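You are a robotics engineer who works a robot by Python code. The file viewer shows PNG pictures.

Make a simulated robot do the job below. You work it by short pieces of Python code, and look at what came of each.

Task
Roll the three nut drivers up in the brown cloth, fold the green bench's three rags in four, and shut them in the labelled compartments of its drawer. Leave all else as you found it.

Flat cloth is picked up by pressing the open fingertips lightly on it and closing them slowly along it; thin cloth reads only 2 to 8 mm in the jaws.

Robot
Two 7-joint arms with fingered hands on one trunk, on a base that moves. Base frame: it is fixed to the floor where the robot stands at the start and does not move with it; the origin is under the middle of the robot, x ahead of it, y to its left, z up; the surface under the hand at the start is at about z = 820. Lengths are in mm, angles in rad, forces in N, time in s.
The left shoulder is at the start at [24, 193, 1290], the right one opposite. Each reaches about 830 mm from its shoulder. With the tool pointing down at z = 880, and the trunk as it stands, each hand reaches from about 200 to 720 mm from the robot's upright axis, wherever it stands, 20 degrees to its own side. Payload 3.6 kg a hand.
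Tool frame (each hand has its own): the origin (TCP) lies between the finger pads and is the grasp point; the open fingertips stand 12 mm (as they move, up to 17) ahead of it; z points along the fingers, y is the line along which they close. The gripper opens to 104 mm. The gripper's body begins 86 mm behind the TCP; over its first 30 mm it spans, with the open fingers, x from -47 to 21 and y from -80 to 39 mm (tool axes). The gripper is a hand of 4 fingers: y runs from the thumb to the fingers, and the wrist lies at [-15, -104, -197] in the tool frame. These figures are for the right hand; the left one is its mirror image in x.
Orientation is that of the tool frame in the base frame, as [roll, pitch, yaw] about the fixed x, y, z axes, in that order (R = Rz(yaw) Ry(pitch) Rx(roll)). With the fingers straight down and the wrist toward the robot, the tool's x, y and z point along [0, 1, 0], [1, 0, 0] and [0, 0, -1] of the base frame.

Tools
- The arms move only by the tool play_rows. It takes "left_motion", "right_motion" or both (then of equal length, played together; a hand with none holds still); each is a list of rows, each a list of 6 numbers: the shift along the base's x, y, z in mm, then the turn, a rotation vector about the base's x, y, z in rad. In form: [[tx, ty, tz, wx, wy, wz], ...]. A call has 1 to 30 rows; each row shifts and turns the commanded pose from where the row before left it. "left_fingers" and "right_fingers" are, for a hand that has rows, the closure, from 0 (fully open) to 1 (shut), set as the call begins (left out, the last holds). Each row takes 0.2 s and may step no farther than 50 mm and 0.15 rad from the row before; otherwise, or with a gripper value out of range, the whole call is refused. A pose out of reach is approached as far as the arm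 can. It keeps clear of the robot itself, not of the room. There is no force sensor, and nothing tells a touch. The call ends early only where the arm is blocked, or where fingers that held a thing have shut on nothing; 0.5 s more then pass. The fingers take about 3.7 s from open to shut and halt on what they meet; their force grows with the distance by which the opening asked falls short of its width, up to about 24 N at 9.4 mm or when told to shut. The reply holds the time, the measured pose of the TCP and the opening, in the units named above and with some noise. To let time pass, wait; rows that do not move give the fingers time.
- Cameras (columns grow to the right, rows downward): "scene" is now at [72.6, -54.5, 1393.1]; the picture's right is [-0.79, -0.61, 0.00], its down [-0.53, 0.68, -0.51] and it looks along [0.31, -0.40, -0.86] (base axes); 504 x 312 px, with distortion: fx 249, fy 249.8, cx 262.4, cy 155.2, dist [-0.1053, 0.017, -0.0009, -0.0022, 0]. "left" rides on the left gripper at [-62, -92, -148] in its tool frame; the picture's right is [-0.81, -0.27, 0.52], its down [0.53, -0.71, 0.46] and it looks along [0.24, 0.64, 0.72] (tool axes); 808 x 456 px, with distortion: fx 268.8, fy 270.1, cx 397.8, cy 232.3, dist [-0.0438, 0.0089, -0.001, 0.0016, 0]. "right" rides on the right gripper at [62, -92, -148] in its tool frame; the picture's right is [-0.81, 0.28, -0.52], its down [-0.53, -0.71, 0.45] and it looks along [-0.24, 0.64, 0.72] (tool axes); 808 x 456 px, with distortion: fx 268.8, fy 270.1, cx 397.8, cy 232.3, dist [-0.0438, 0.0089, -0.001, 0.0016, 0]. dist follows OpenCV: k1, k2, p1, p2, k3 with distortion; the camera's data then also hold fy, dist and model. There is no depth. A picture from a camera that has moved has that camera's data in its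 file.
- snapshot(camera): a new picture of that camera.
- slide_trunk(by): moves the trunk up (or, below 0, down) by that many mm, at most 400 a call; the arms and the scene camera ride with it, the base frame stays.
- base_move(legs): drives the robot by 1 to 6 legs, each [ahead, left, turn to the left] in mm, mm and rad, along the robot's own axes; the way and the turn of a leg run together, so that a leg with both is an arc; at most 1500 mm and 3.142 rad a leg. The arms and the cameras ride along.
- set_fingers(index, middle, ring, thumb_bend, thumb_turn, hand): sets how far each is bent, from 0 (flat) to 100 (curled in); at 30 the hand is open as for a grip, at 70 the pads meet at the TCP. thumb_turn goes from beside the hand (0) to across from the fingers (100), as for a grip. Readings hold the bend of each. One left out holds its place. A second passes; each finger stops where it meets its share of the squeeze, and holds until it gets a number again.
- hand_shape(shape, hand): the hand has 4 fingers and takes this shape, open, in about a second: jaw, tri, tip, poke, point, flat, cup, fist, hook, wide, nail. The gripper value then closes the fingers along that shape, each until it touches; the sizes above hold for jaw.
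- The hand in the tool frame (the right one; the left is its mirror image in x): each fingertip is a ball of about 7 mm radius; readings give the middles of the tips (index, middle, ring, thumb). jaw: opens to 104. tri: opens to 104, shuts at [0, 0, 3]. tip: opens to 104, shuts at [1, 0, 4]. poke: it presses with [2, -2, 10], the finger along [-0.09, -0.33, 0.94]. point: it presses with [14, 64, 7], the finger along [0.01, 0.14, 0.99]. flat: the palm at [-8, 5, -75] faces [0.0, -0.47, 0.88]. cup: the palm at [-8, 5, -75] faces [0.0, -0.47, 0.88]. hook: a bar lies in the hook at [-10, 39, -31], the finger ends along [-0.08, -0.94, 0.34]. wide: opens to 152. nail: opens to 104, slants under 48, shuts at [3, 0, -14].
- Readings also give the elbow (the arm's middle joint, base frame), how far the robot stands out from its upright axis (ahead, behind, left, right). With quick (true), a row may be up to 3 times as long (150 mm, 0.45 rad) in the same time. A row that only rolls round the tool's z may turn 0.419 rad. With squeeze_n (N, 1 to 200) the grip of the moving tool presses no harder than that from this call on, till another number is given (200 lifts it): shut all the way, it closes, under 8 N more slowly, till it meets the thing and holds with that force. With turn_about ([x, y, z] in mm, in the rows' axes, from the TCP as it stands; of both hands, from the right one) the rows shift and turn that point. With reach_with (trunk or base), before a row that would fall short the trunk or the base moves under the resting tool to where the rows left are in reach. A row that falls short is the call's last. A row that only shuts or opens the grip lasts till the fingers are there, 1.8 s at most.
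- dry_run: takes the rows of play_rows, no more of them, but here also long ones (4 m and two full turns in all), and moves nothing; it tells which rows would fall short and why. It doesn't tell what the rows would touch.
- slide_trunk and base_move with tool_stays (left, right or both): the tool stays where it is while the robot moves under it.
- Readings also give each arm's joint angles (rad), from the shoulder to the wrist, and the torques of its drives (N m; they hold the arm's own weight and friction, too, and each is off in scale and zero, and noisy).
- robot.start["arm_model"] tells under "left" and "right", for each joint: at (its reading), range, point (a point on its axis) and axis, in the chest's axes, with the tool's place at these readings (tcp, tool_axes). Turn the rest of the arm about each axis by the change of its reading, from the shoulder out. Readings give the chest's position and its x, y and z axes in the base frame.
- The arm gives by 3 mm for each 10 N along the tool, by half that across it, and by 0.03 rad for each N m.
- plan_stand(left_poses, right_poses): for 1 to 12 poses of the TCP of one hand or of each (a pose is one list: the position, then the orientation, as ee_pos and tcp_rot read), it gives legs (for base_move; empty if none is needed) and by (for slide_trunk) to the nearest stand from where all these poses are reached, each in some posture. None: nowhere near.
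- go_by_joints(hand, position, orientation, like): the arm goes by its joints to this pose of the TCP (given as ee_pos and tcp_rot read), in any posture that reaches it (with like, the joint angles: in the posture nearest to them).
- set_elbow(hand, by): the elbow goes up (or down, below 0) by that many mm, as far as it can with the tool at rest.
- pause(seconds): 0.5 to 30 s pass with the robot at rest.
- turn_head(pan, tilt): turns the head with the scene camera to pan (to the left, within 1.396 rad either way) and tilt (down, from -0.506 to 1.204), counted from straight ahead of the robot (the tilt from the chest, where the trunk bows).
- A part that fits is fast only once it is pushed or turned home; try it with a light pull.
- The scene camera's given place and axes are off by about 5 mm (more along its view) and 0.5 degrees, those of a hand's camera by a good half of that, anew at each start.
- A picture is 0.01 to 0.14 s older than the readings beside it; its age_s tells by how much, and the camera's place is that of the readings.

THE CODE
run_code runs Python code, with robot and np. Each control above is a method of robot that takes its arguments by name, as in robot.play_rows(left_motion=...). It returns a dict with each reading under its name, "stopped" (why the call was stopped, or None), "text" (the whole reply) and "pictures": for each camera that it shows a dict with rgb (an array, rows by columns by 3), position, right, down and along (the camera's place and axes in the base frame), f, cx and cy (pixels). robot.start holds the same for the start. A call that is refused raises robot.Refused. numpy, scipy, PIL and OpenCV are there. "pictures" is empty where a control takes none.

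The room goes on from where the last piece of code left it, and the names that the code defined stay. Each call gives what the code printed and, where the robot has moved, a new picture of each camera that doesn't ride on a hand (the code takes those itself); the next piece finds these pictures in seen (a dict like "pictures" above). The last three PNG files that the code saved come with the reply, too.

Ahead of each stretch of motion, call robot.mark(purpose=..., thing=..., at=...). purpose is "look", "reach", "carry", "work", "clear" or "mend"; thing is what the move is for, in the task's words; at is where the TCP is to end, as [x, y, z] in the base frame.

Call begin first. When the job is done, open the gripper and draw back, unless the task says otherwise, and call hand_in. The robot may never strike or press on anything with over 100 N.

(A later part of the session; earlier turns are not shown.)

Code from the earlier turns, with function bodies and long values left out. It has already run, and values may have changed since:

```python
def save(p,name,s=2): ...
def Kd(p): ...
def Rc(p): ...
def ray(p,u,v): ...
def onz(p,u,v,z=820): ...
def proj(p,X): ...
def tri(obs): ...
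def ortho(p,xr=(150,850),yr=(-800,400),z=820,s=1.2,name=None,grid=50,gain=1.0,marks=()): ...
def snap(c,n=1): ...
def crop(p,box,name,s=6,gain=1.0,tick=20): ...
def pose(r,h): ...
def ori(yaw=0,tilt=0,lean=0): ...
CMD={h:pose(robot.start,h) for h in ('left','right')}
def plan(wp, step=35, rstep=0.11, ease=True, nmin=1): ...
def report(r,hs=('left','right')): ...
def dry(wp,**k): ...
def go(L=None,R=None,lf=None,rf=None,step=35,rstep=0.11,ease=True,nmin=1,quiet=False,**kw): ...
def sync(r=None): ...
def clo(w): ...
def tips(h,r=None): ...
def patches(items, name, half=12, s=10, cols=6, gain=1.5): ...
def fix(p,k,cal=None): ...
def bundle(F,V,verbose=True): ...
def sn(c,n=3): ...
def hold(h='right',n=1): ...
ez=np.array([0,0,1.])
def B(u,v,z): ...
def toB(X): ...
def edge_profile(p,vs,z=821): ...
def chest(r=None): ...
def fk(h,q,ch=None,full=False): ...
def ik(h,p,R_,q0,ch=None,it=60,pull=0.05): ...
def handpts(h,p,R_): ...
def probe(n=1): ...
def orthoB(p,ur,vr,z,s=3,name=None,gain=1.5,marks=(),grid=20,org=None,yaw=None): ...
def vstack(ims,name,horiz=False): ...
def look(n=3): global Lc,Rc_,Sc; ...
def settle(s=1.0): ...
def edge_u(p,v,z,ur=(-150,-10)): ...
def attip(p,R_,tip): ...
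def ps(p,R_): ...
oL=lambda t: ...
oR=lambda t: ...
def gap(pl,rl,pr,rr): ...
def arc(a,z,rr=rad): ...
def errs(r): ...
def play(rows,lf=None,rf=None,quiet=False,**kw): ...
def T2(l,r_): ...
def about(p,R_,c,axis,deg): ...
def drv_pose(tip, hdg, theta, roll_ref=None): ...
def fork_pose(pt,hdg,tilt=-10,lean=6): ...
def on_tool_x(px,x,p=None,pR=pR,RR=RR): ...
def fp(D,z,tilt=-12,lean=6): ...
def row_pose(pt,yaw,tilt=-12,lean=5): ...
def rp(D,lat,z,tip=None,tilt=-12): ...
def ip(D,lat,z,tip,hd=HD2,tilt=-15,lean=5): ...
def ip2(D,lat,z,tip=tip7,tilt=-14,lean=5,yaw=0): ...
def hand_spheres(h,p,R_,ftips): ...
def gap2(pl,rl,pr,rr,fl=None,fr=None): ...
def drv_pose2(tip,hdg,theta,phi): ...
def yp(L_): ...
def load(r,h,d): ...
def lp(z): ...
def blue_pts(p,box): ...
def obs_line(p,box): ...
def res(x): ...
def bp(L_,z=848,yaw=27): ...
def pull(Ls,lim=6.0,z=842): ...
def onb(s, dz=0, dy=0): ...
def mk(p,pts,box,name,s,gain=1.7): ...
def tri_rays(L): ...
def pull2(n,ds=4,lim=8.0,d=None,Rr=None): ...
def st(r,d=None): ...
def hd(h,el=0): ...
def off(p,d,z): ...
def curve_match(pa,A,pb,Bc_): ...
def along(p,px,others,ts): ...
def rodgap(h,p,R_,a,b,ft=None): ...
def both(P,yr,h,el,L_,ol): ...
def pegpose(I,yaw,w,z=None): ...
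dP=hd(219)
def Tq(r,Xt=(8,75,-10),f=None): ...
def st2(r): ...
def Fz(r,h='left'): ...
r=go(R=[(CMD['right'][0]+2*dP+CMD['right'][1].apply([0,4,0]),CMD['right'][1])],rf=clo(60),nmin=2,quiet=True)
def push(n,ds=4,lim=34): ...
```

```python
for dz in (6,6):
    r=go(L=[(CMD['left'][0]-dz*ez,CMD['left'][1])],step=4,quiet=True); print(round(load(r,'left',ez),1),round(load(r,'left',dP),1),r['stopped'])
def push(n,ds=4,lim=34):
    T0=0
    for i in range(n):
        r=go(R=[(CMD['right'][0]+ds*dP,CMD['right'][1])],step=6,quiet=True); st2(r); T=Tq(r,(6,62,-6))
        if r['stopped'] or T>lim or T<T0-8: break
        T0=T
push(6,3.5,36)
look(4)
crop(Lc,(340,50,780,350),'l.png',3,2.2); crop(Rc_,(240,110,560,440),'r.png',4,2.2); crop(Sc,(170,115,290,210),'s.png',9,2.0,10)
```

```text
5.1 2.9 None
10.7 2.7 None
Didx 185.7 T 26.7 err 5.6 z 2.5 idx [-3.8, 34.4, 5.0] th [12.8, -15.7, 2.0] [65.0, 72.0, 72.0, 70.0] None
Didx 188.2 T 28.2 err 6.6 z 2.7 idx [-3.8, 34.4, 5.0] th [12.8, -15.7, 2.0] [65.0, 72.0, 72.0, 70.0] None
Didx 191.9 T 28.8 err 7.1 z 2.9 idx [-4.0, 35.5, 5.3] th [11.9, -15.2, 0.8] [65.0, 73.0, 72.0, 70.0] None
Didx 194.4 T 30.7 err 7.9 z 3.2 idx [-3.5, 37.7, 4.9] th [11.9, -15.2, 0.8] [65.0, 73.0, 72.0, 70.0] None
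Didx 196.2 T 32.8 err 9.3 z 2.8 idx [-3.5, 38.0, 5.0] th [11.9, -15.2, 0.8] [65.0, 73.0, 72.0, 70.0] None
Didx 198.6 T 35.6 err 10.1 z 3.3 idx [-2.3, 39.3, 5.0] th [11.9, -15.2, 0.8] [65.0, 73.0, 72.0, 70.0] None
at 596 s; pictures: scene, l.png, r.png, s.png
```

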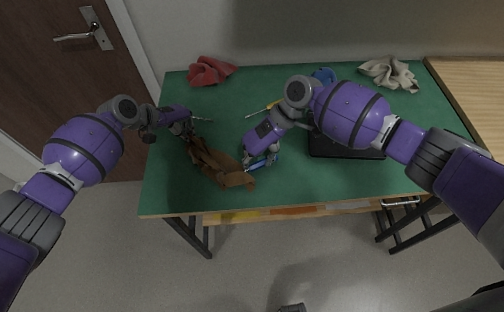

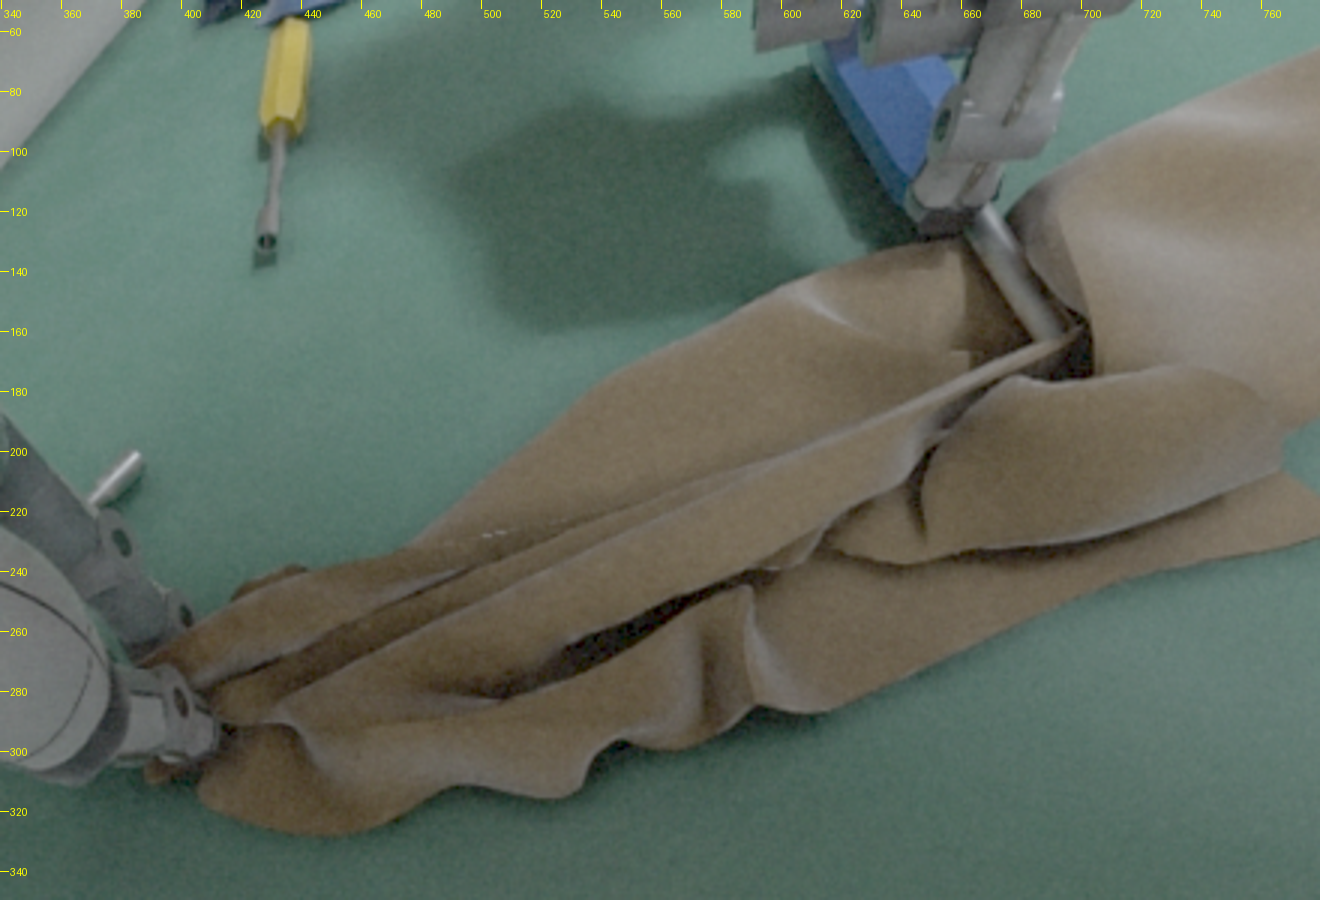

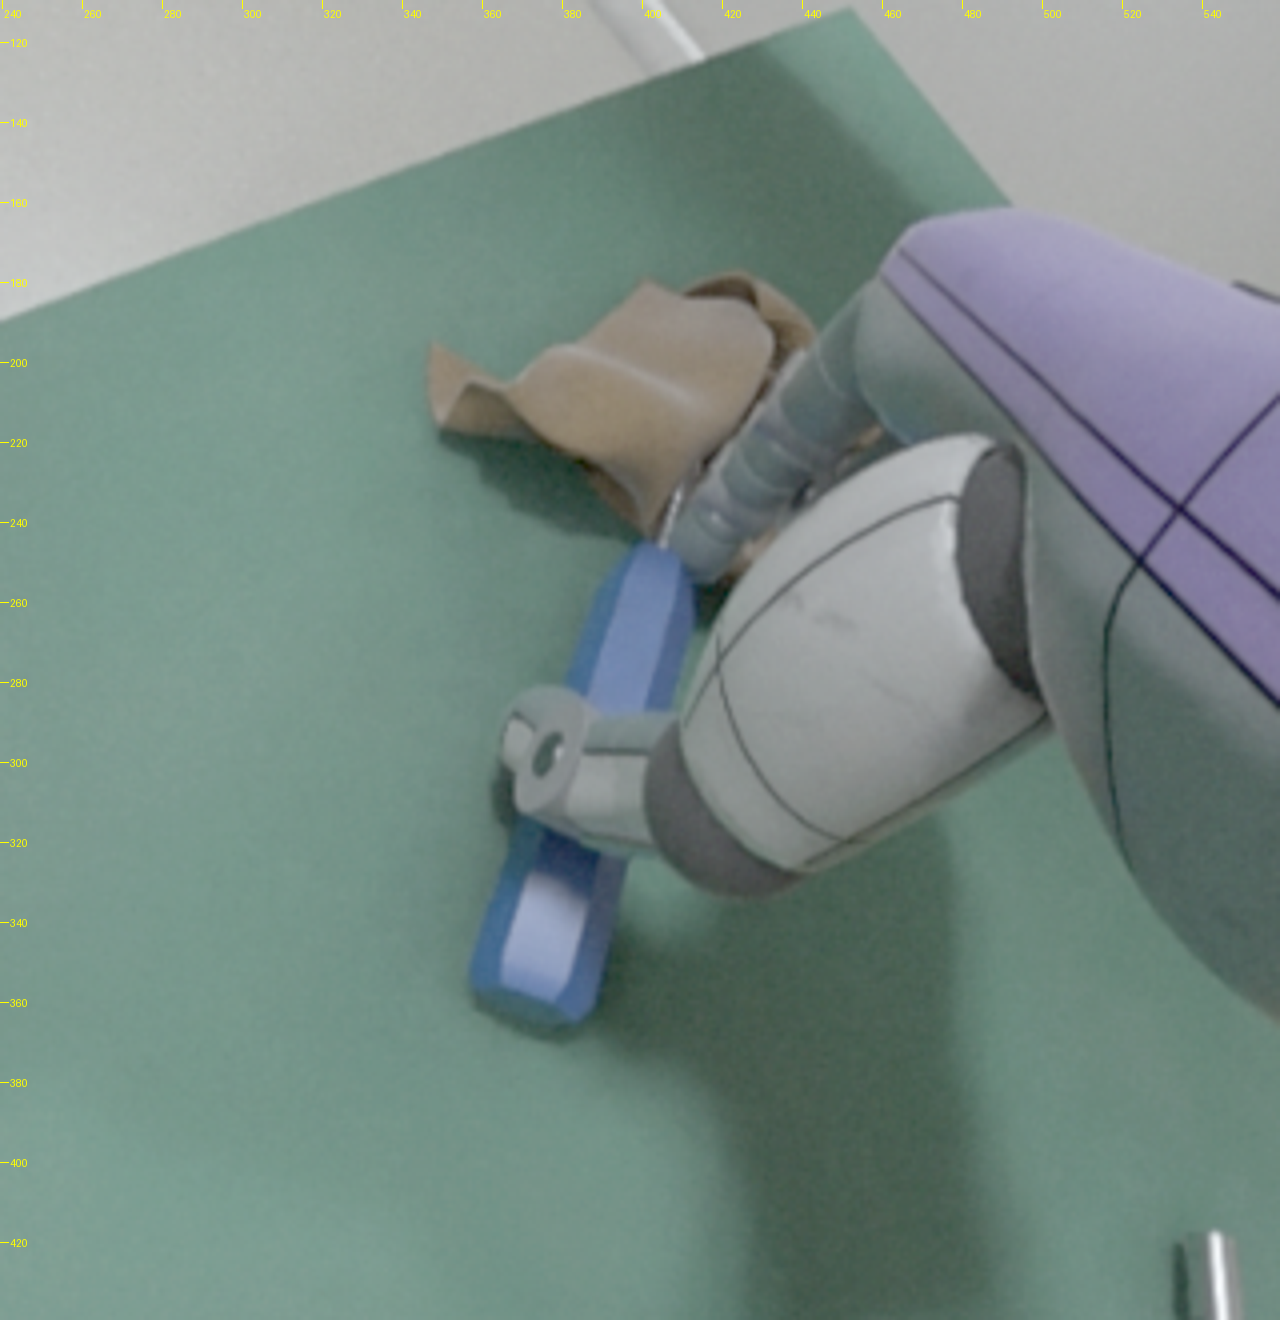

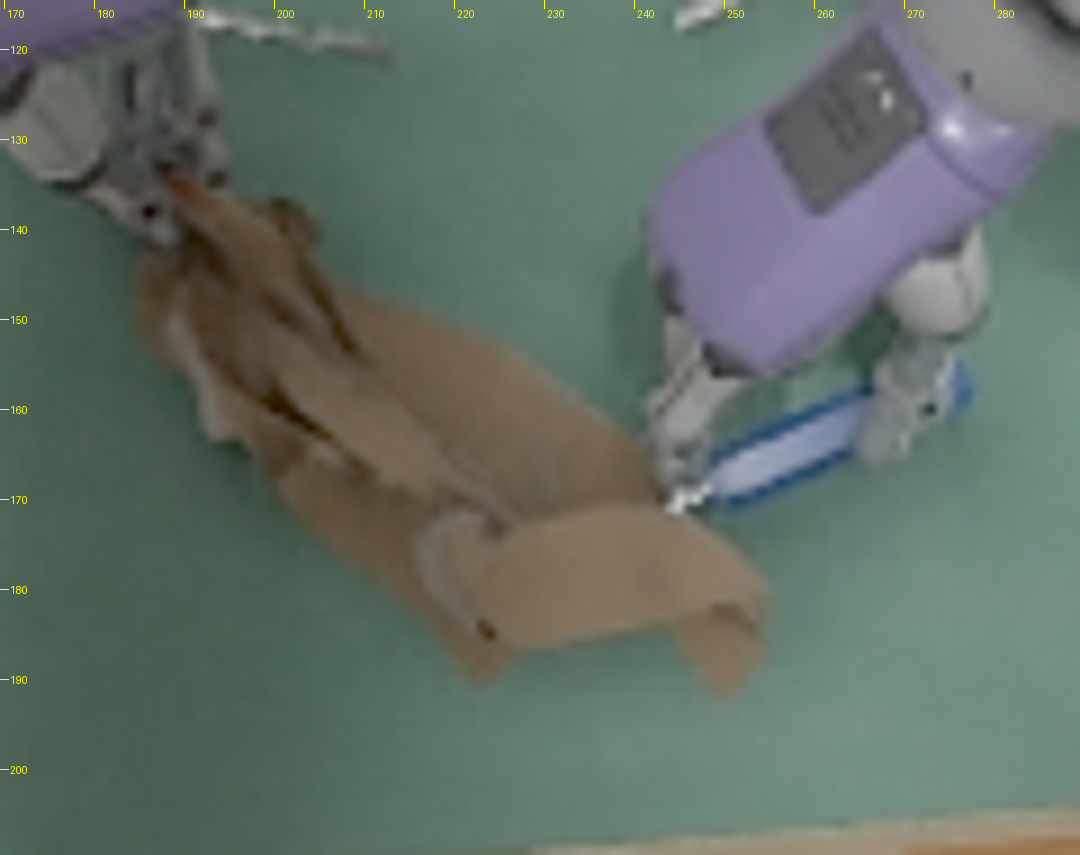

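```python
c=CMD['right'][0]+CMD['right'][1].apply([4,55,0])
for i in range(2):
    p,R_=about(*CMD['right'],c,ez,5); r=go(R=[(p,R_)],rstep=0.05,quiet=True); st2(r)
    if r['stopped'] or Tq(r)>41: break
r=robot.pause(seconds=2.0); LAST=r; st2(r); report(r)
look(5)
crop(Lc,(340,50,780,350),'l.png',3,2.2); crop(Rc_,(240,110,560,440),'r.png',4,2.2)
```

```text
Didx 196.3 T 37.5 err 10.9 z 3.5 idx [-2.3, 39.3, 5.0] th [11.9, -15.2, 0.8] [65.0, 73.0, 72.0, 70.0] None
Didx 193.3 T 39.9 err 12.4 z 4.1 idx [-2.8, 38.4, 4.9] th [12.9, -16.0, 0.2] [65.0, 73.0, 72.0, 70.0] None
Didx 194.8 T 37.2 err 11.1 z 4.1 idx [-2.8, 38.4, 4.9] th [12.4, -16.9, 1.7] [65.0, 73.0, 72.0, 70.0] None
left pos [541.3 119.6 834.2] err [-0.9 -3.  10.5] rerr [-0.5  0.1 -0.2] w 0.0 bend [65.0, 73.0, 72.0, 70.0, 100.0] elbow [217.0, 308.0, 1093.0]
right pos [423.6 -59.9 843.1] err [9.2 6.2 4.1] rerr [ 0.4 -1.5 -3.3] w 52.9 bend [45.0, 94.0, 96.0, 61.0, 95.0] elbow [227.0, -295.0, 1097.0]
at 607 s; pictures: scene, l.png, r.png
```

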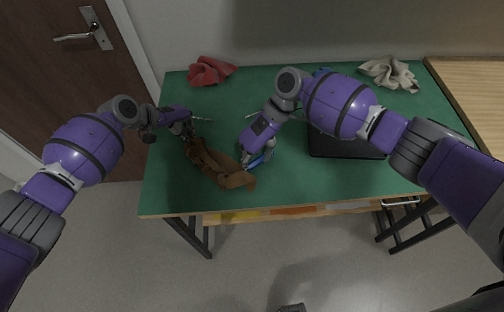

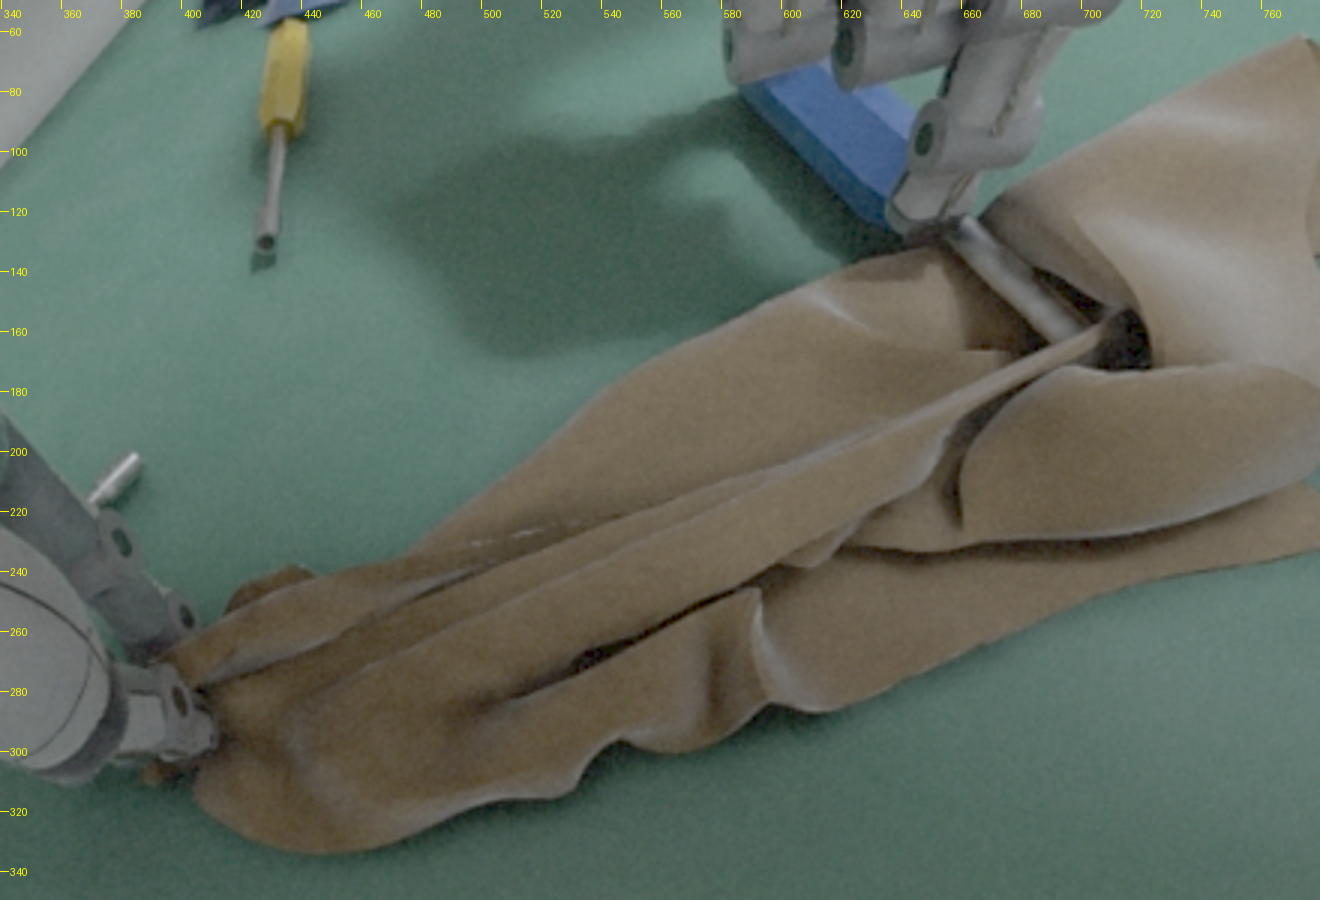

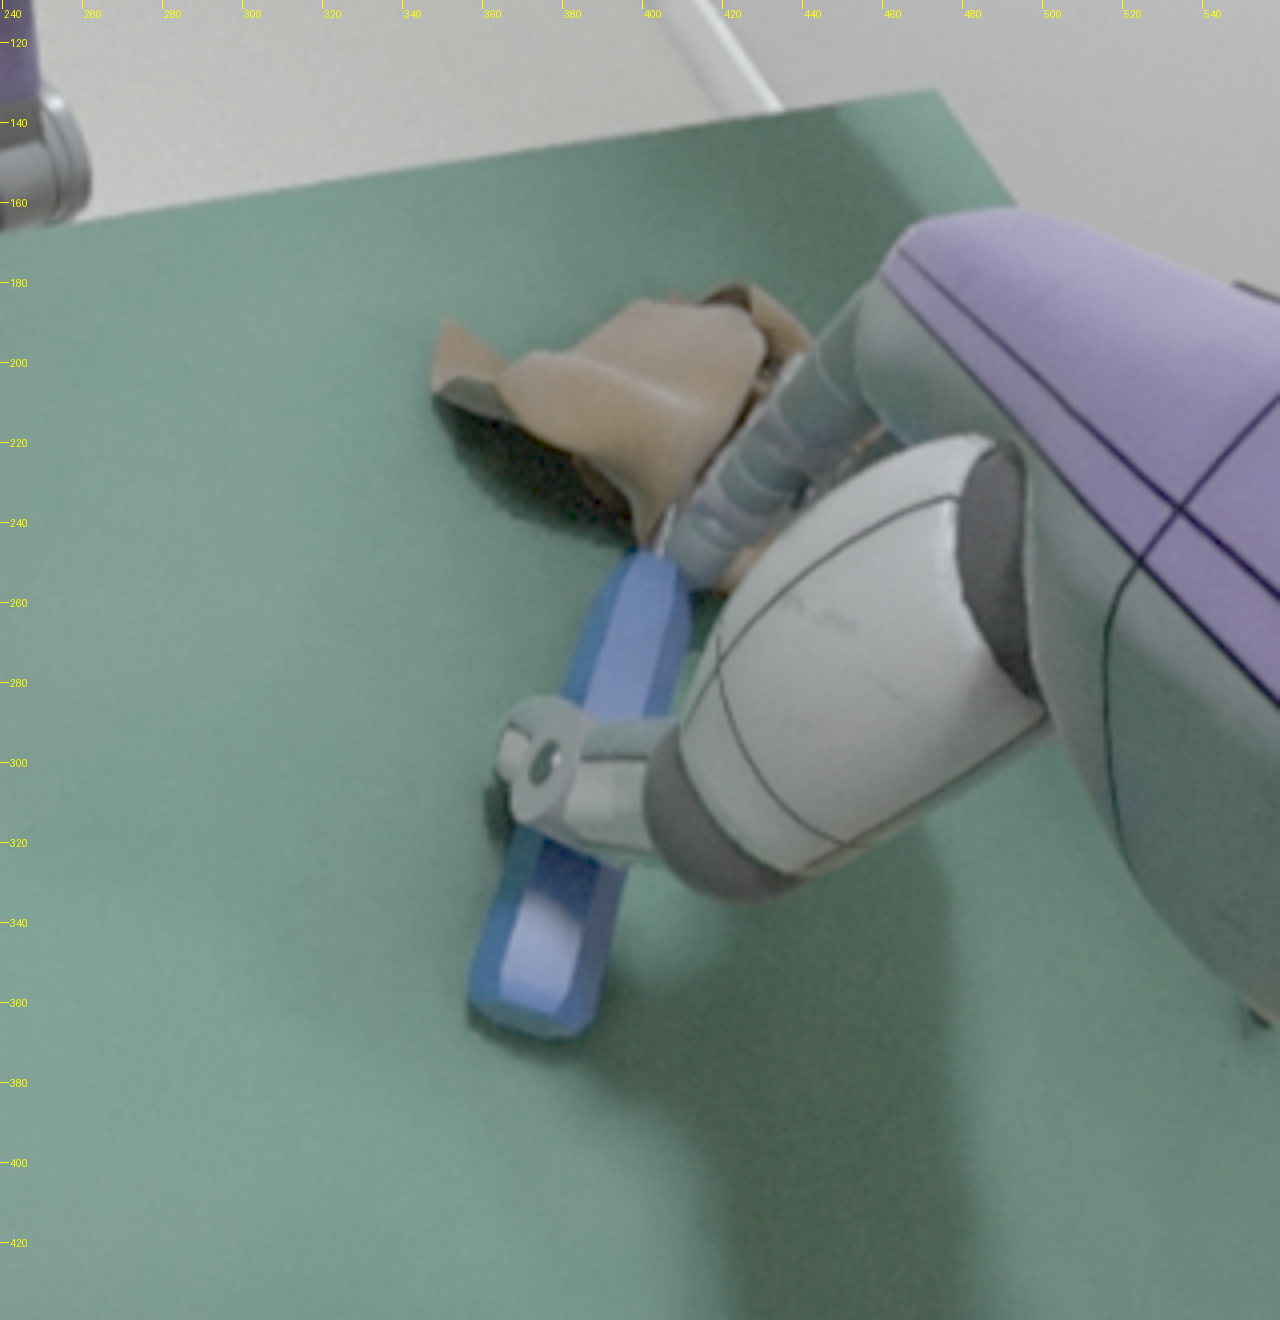

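```python
robot.mark(purpose='mend',thing='brown cloth',at=list(map(float,CMD['left'][0]+np.array([-60,20,55]))))
r=go(R=[(CMD['right'][0]-24*dP,CMD['right'][1])],L=[(CMD['left'][0]+13*ez,CMD['left'][1])],step=6); st2(r); sync()
r=play(hold('left',1),lf=clo(34),quiet=True)
p0,R0=CMD['left']
r=go(L=[(p0+np.array([0,6,36]),R0),(p0+np.array([-55,28,58]),ori(-40,-10,-4))],lf=clo(58),step=11)
look(6)
crop(Lc,(330,50,780,400),'l.png',3,2.2); crop(Sc,(160,110,300,215),'s.png',8,2.0,10); crop(Rc_,(280,130,520,400),'r.png',4,2.2)
```

```text
left pos [541.  119.7 836.2] err [-1.2 -2.9 -0.5] rerr [-0.2  0.2 -0.1] w 0.0 bend [65.0, 73.0, 72.0, 70.0, 100.0] elbow [216.0, 311.0, 1093.0]
right pos [434.1 -50.3 842.5] err [1.  0.7 3.5] rerr [-0.  -0.  -1.1] w 37.5 bend [49.0, 94.0, 96.0, 59.0, 94.0] elbow [241.0, -271.0, 1102.0]
["left joints allow a turn about the tool's z of: [0.524, -2.269]", "right joints allow a turn about the tool's z of: [3.84, -0.873]"]
Didx 181.9 T 10.9 err 1.3 z 3.5 idx [-2.7, 33.1, 5.3] th [14.5, -20.9, 2.0] [65.0, 73.0, 72.0, 70.0] None
left pos [488.6 152.6 890.3] err [ 2.6  4.9 -3.9] rerr [ 0.5 -0.   0.4] w 57.7 bend [48.0, 48.0, 48.0, 48.0, 100.0] elbow [148.0, 396.0, 1102.0]
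["left joints allow a turn about the tool's z of: [1.92, -3.665]"]
at 613 s; pictures: scene, l.png, s.png, r.png
```

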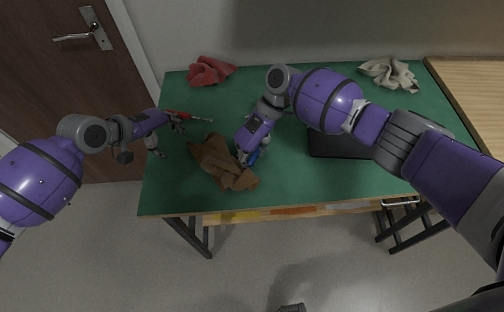

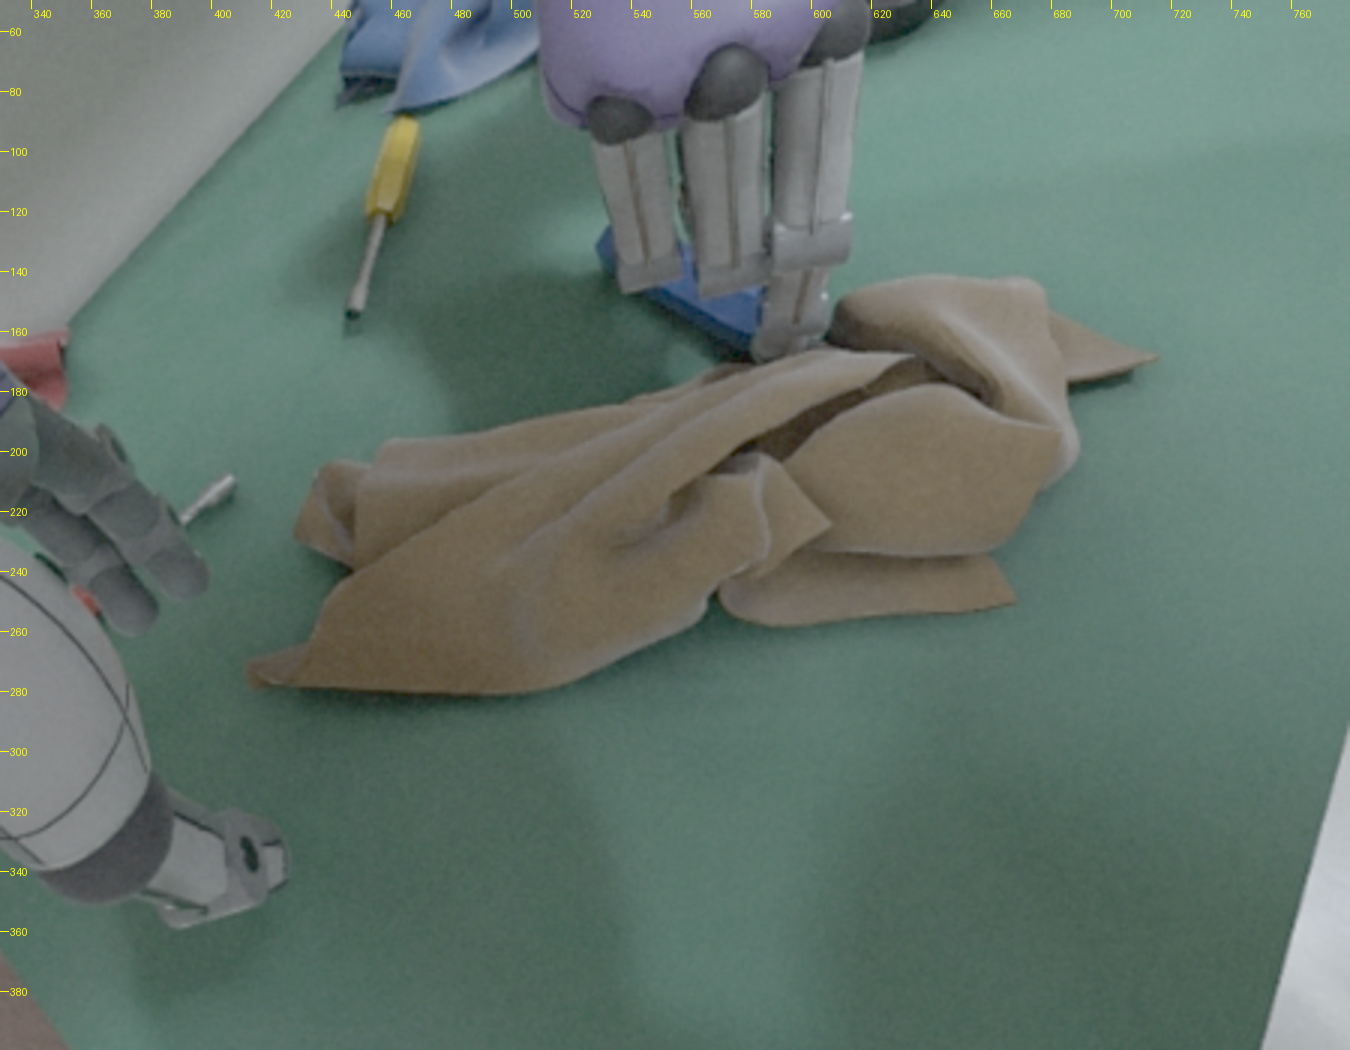

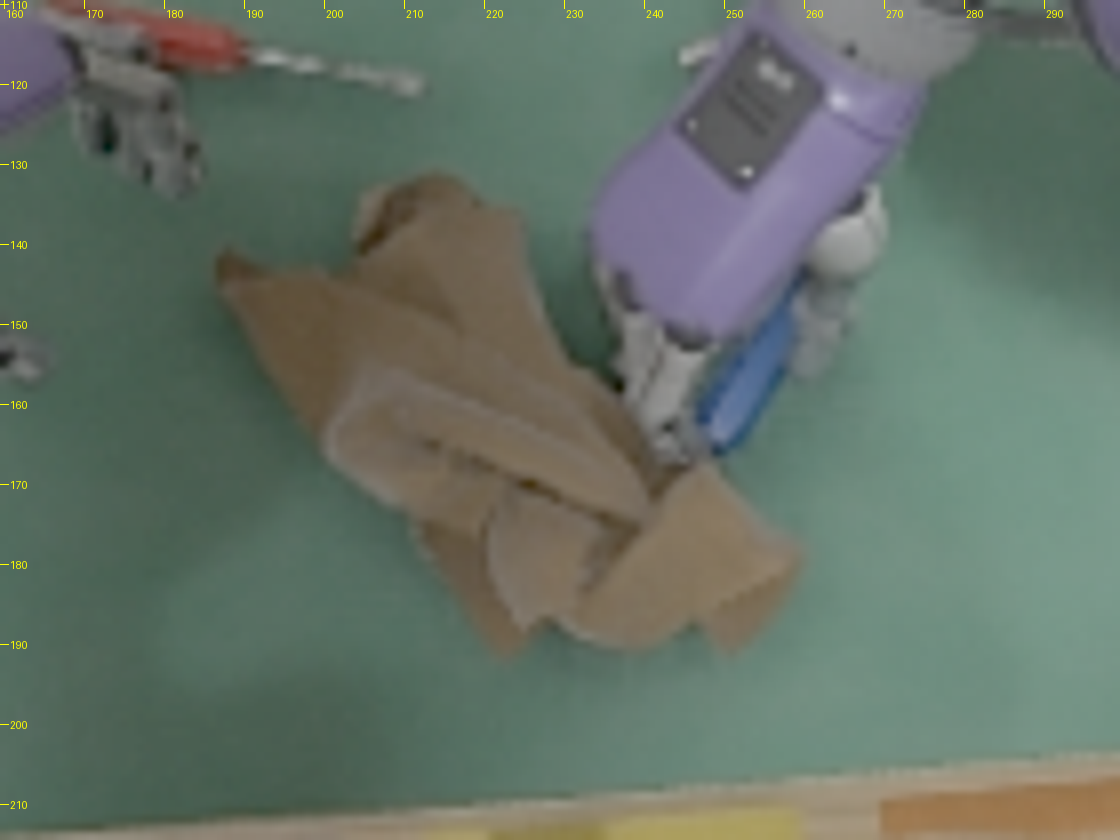

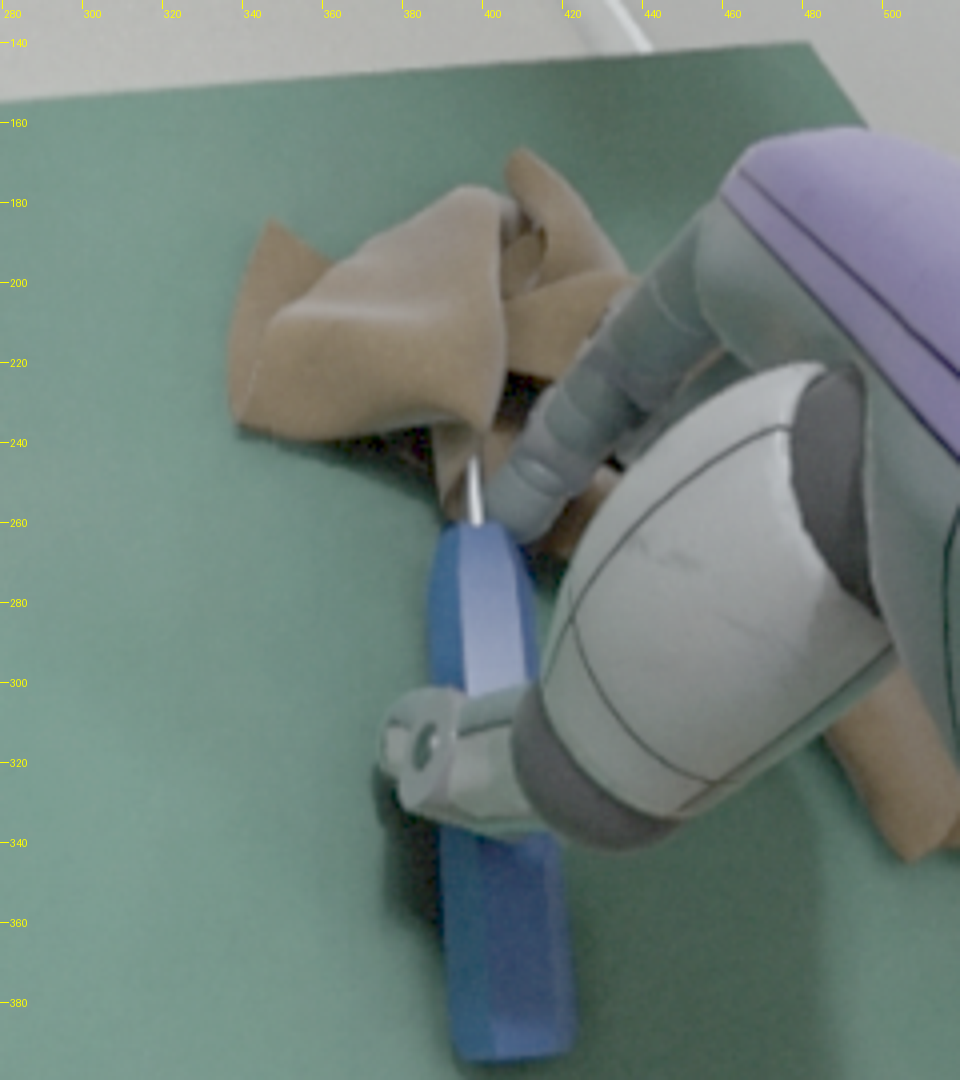

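```python
r=robot.pause(seconds=0.5); LAST=r; sync(); print(r['right_fingertips'])
for nm,l,s_ in [('D',(413,275),(186.5,144)),('C',(668,250),(223.5,191.5)),('notch',(567,248),(211,174.5)),('pleat pt',(606,224),(219.5,176)),('hem',(512,280),(201,165))]:
    X,e=tri([(Lc,*l),(Sc,*s_)]); print(nm,toB(X).round(),e)
pR,RR=pose(r,'right')
Jx=onz(Rc_,398,260,838); Bx=onz(Rc_,407,392,829); print('junc',toB(Jx).round(),'butt',toB(Bx).round(),np.degrees(np.arctan2(*(Jx-Bx)[[1,0]])),toB(Jx+75*(Jx-Bx)/np.linalg.norm(Jx-Bx)).round())
print(toB(pR),np.degrees(np.arctan2(*RR.apply([0,1,0])[[1,0]])))
crop(Lc,(490,140,720,300),'l.png',6,2.2,10); orthoB(Lc,(-180,60),(-60,200),832,4,'r.png',2.0)
```

```text
[[-1.4, 26.9, 3.7], [-8.0, -4.2, -48.3], [-24.7, -7.0, -57.4], [1.2, -23.0, 2.9]]
D [ 11. 141. 839.] [3.4, 3.4]
C [-136.   36.  818.] [1.0, 1.0]
notch [-88.  67. 833.] [2.7, 2.7]
pleat pt [-102.   43.  842.] [0.5, 0.5]
hem [-54.  99. 819.] [2.0, 2.0]
junc [-67. -37. 838.] butt [  7. -75. 829.] 145.33261325195068 [-133.   -3.  846.]
[-52.32761545 -45.6187534  839.4       ] 118.57254288794505
at 614 s; pictures: scene, l.png, r.png
```

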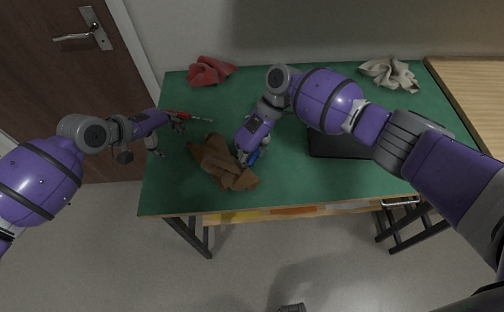

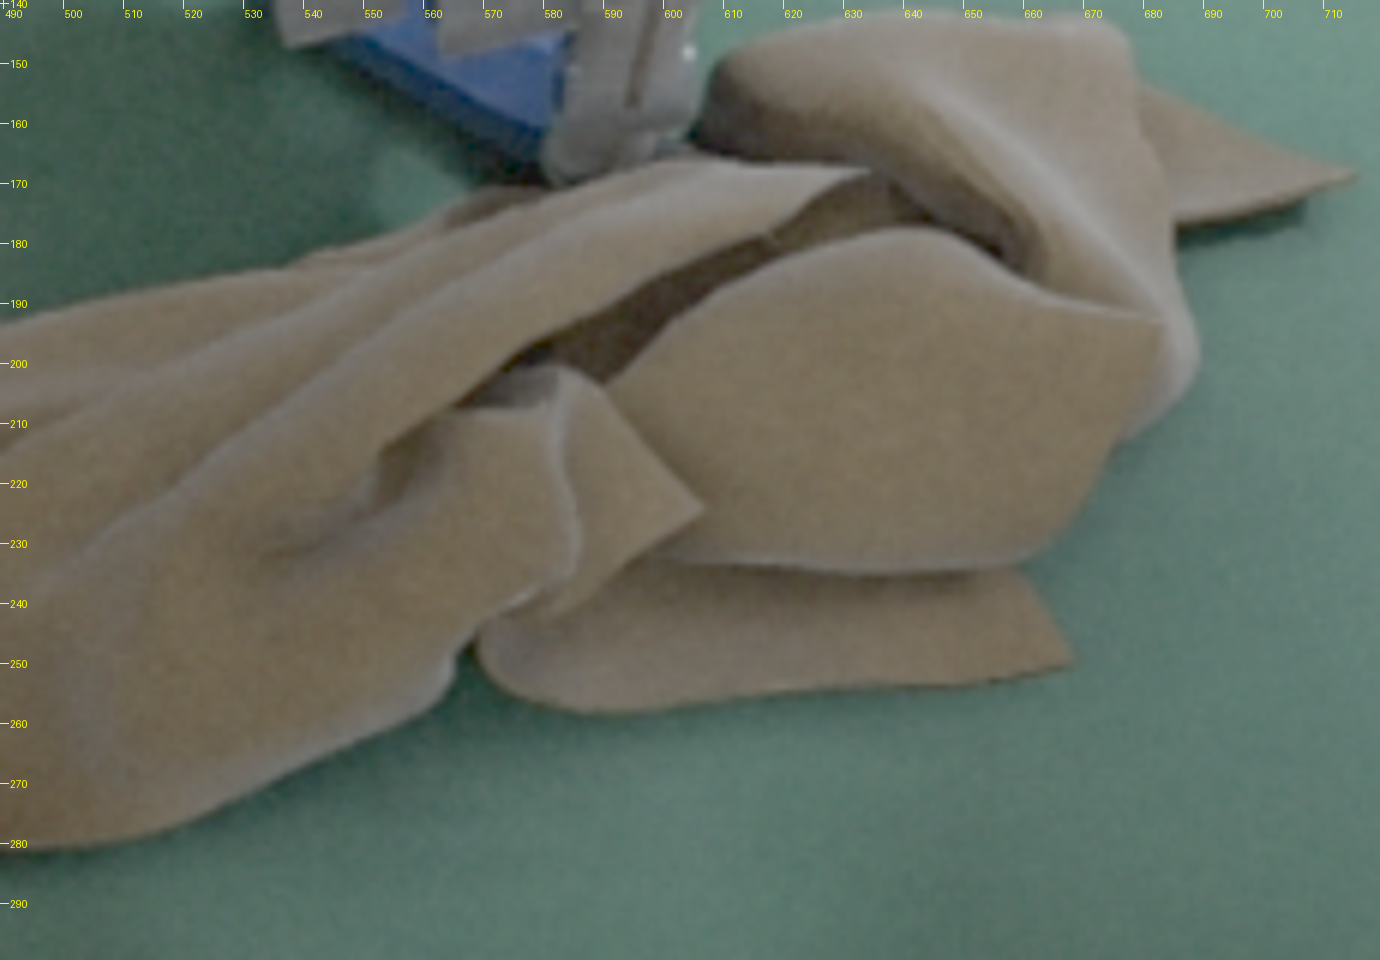

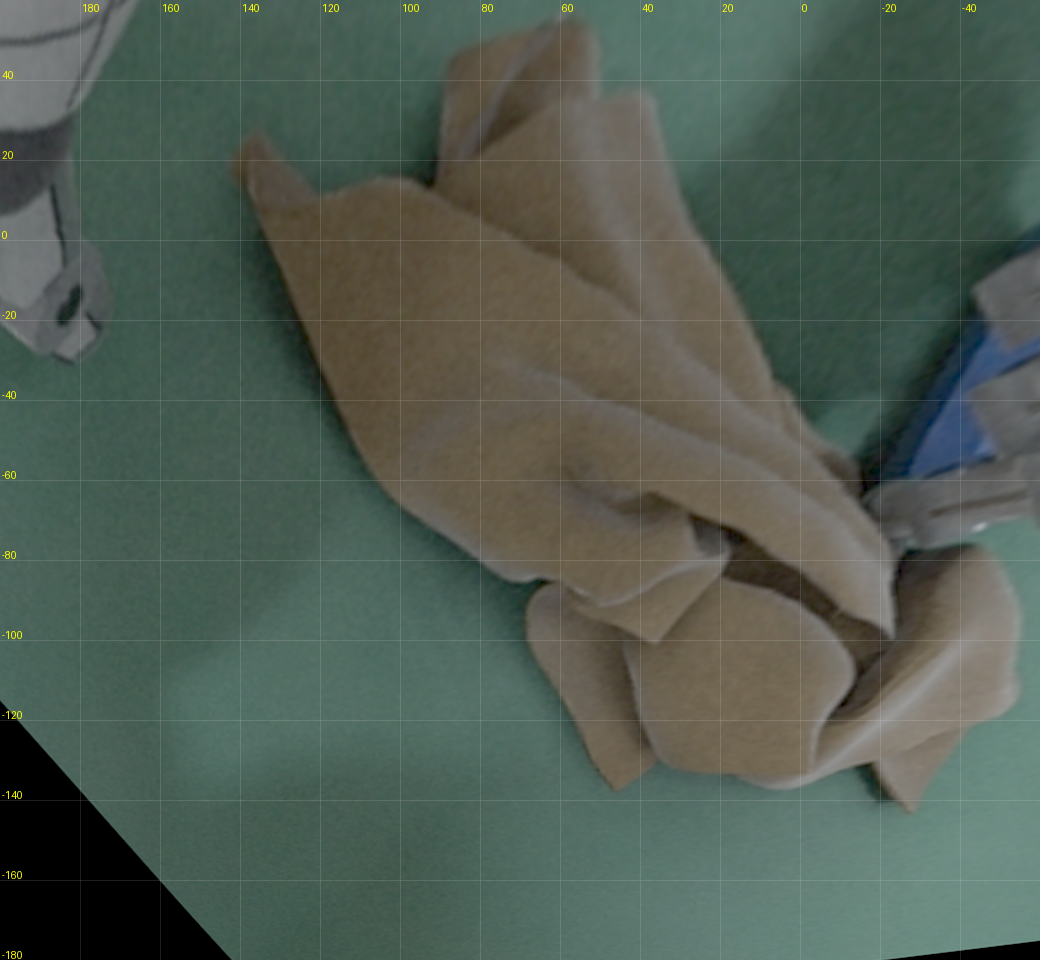

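```python
Rl=ori(-36,-25,-3); pg=B(-80,60,839.5); yl=Rl.apply([0,1,0]); hy=hd(-36)
ft=np.array([[-6,23,4.5],[11,23,4.5],[28,24,0],[0,-23,3]])
print(gap2(pg,Rl,*CMD['right'],ft))
robot.mark(purpose='mend',thing='brown cloth',at=list(map(float,pg)))
r=go(L=[(pg-16*hy+30*ez,Rl),(pg-9*hy+2*ez,Rl),(pg,Rl)],lf=clo(32),step=10)
look(4); crop(Lc,(330,150,600,380),'r.png',4,2.2)
r=play(hold('left',1),lf=1.0,squeeze_n=24,quiet=True); r=play(hold('left',2)); print(r['left_fingertips'])
r=go(L=[(pg+np.array([8,16,14]),ori(-40,-16,-3))],step=8)
look(4); crop(Lc,(330,120,640,380),'l.png',4,2.2); crop(Sc,(160,110,300,215),'s.png',8,2.0,10)
```

```text
(np.float64(36.3), 1, 12)
left pos [416.   57.8 842.4] err [-0.2  0.7  2.9] rerr [-0.1 -0.2  0.1] w 31.9 bend [58.0, 58.0, 58.0, 57.0, 100.0] elbow [62.0, 355.0, 1029.0]
["left joints allow a turn about the tool's z of: [0.349, -0.698]"]
left pos [416.5  57.4 840.1] err [0.3 0.3 0.6] rerr [-0.1 -0.2  0.1] w 0.0 bend [69.0, 72.0, 72.0, 70.0, 100.0] elbow [61.0, 354.0, 1029.0]
["left joints allow a turn about the tool's z of: [0.349, -0.698]"]
[[-5.9, 4.9, 5.0], [12.0, 0.6, 2.4], [28.1, 0.1, 1.1], [0.9, -10.1, 3.5]]
left pos [424.   73.4 853.9] err [-0.2  0.3  0.4] rerr [-0.4 -0.   0. ] w 0.0 bend [69.0, 72.0, 72.0, 70.0, 100.0] elbow [104.0, 378.0, 1059.0]
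["left joints allow a turn about the tool's z of: [0.349, -1.222]"]
at 627 s; pictures: scene, r.png, l.png, s.png
```

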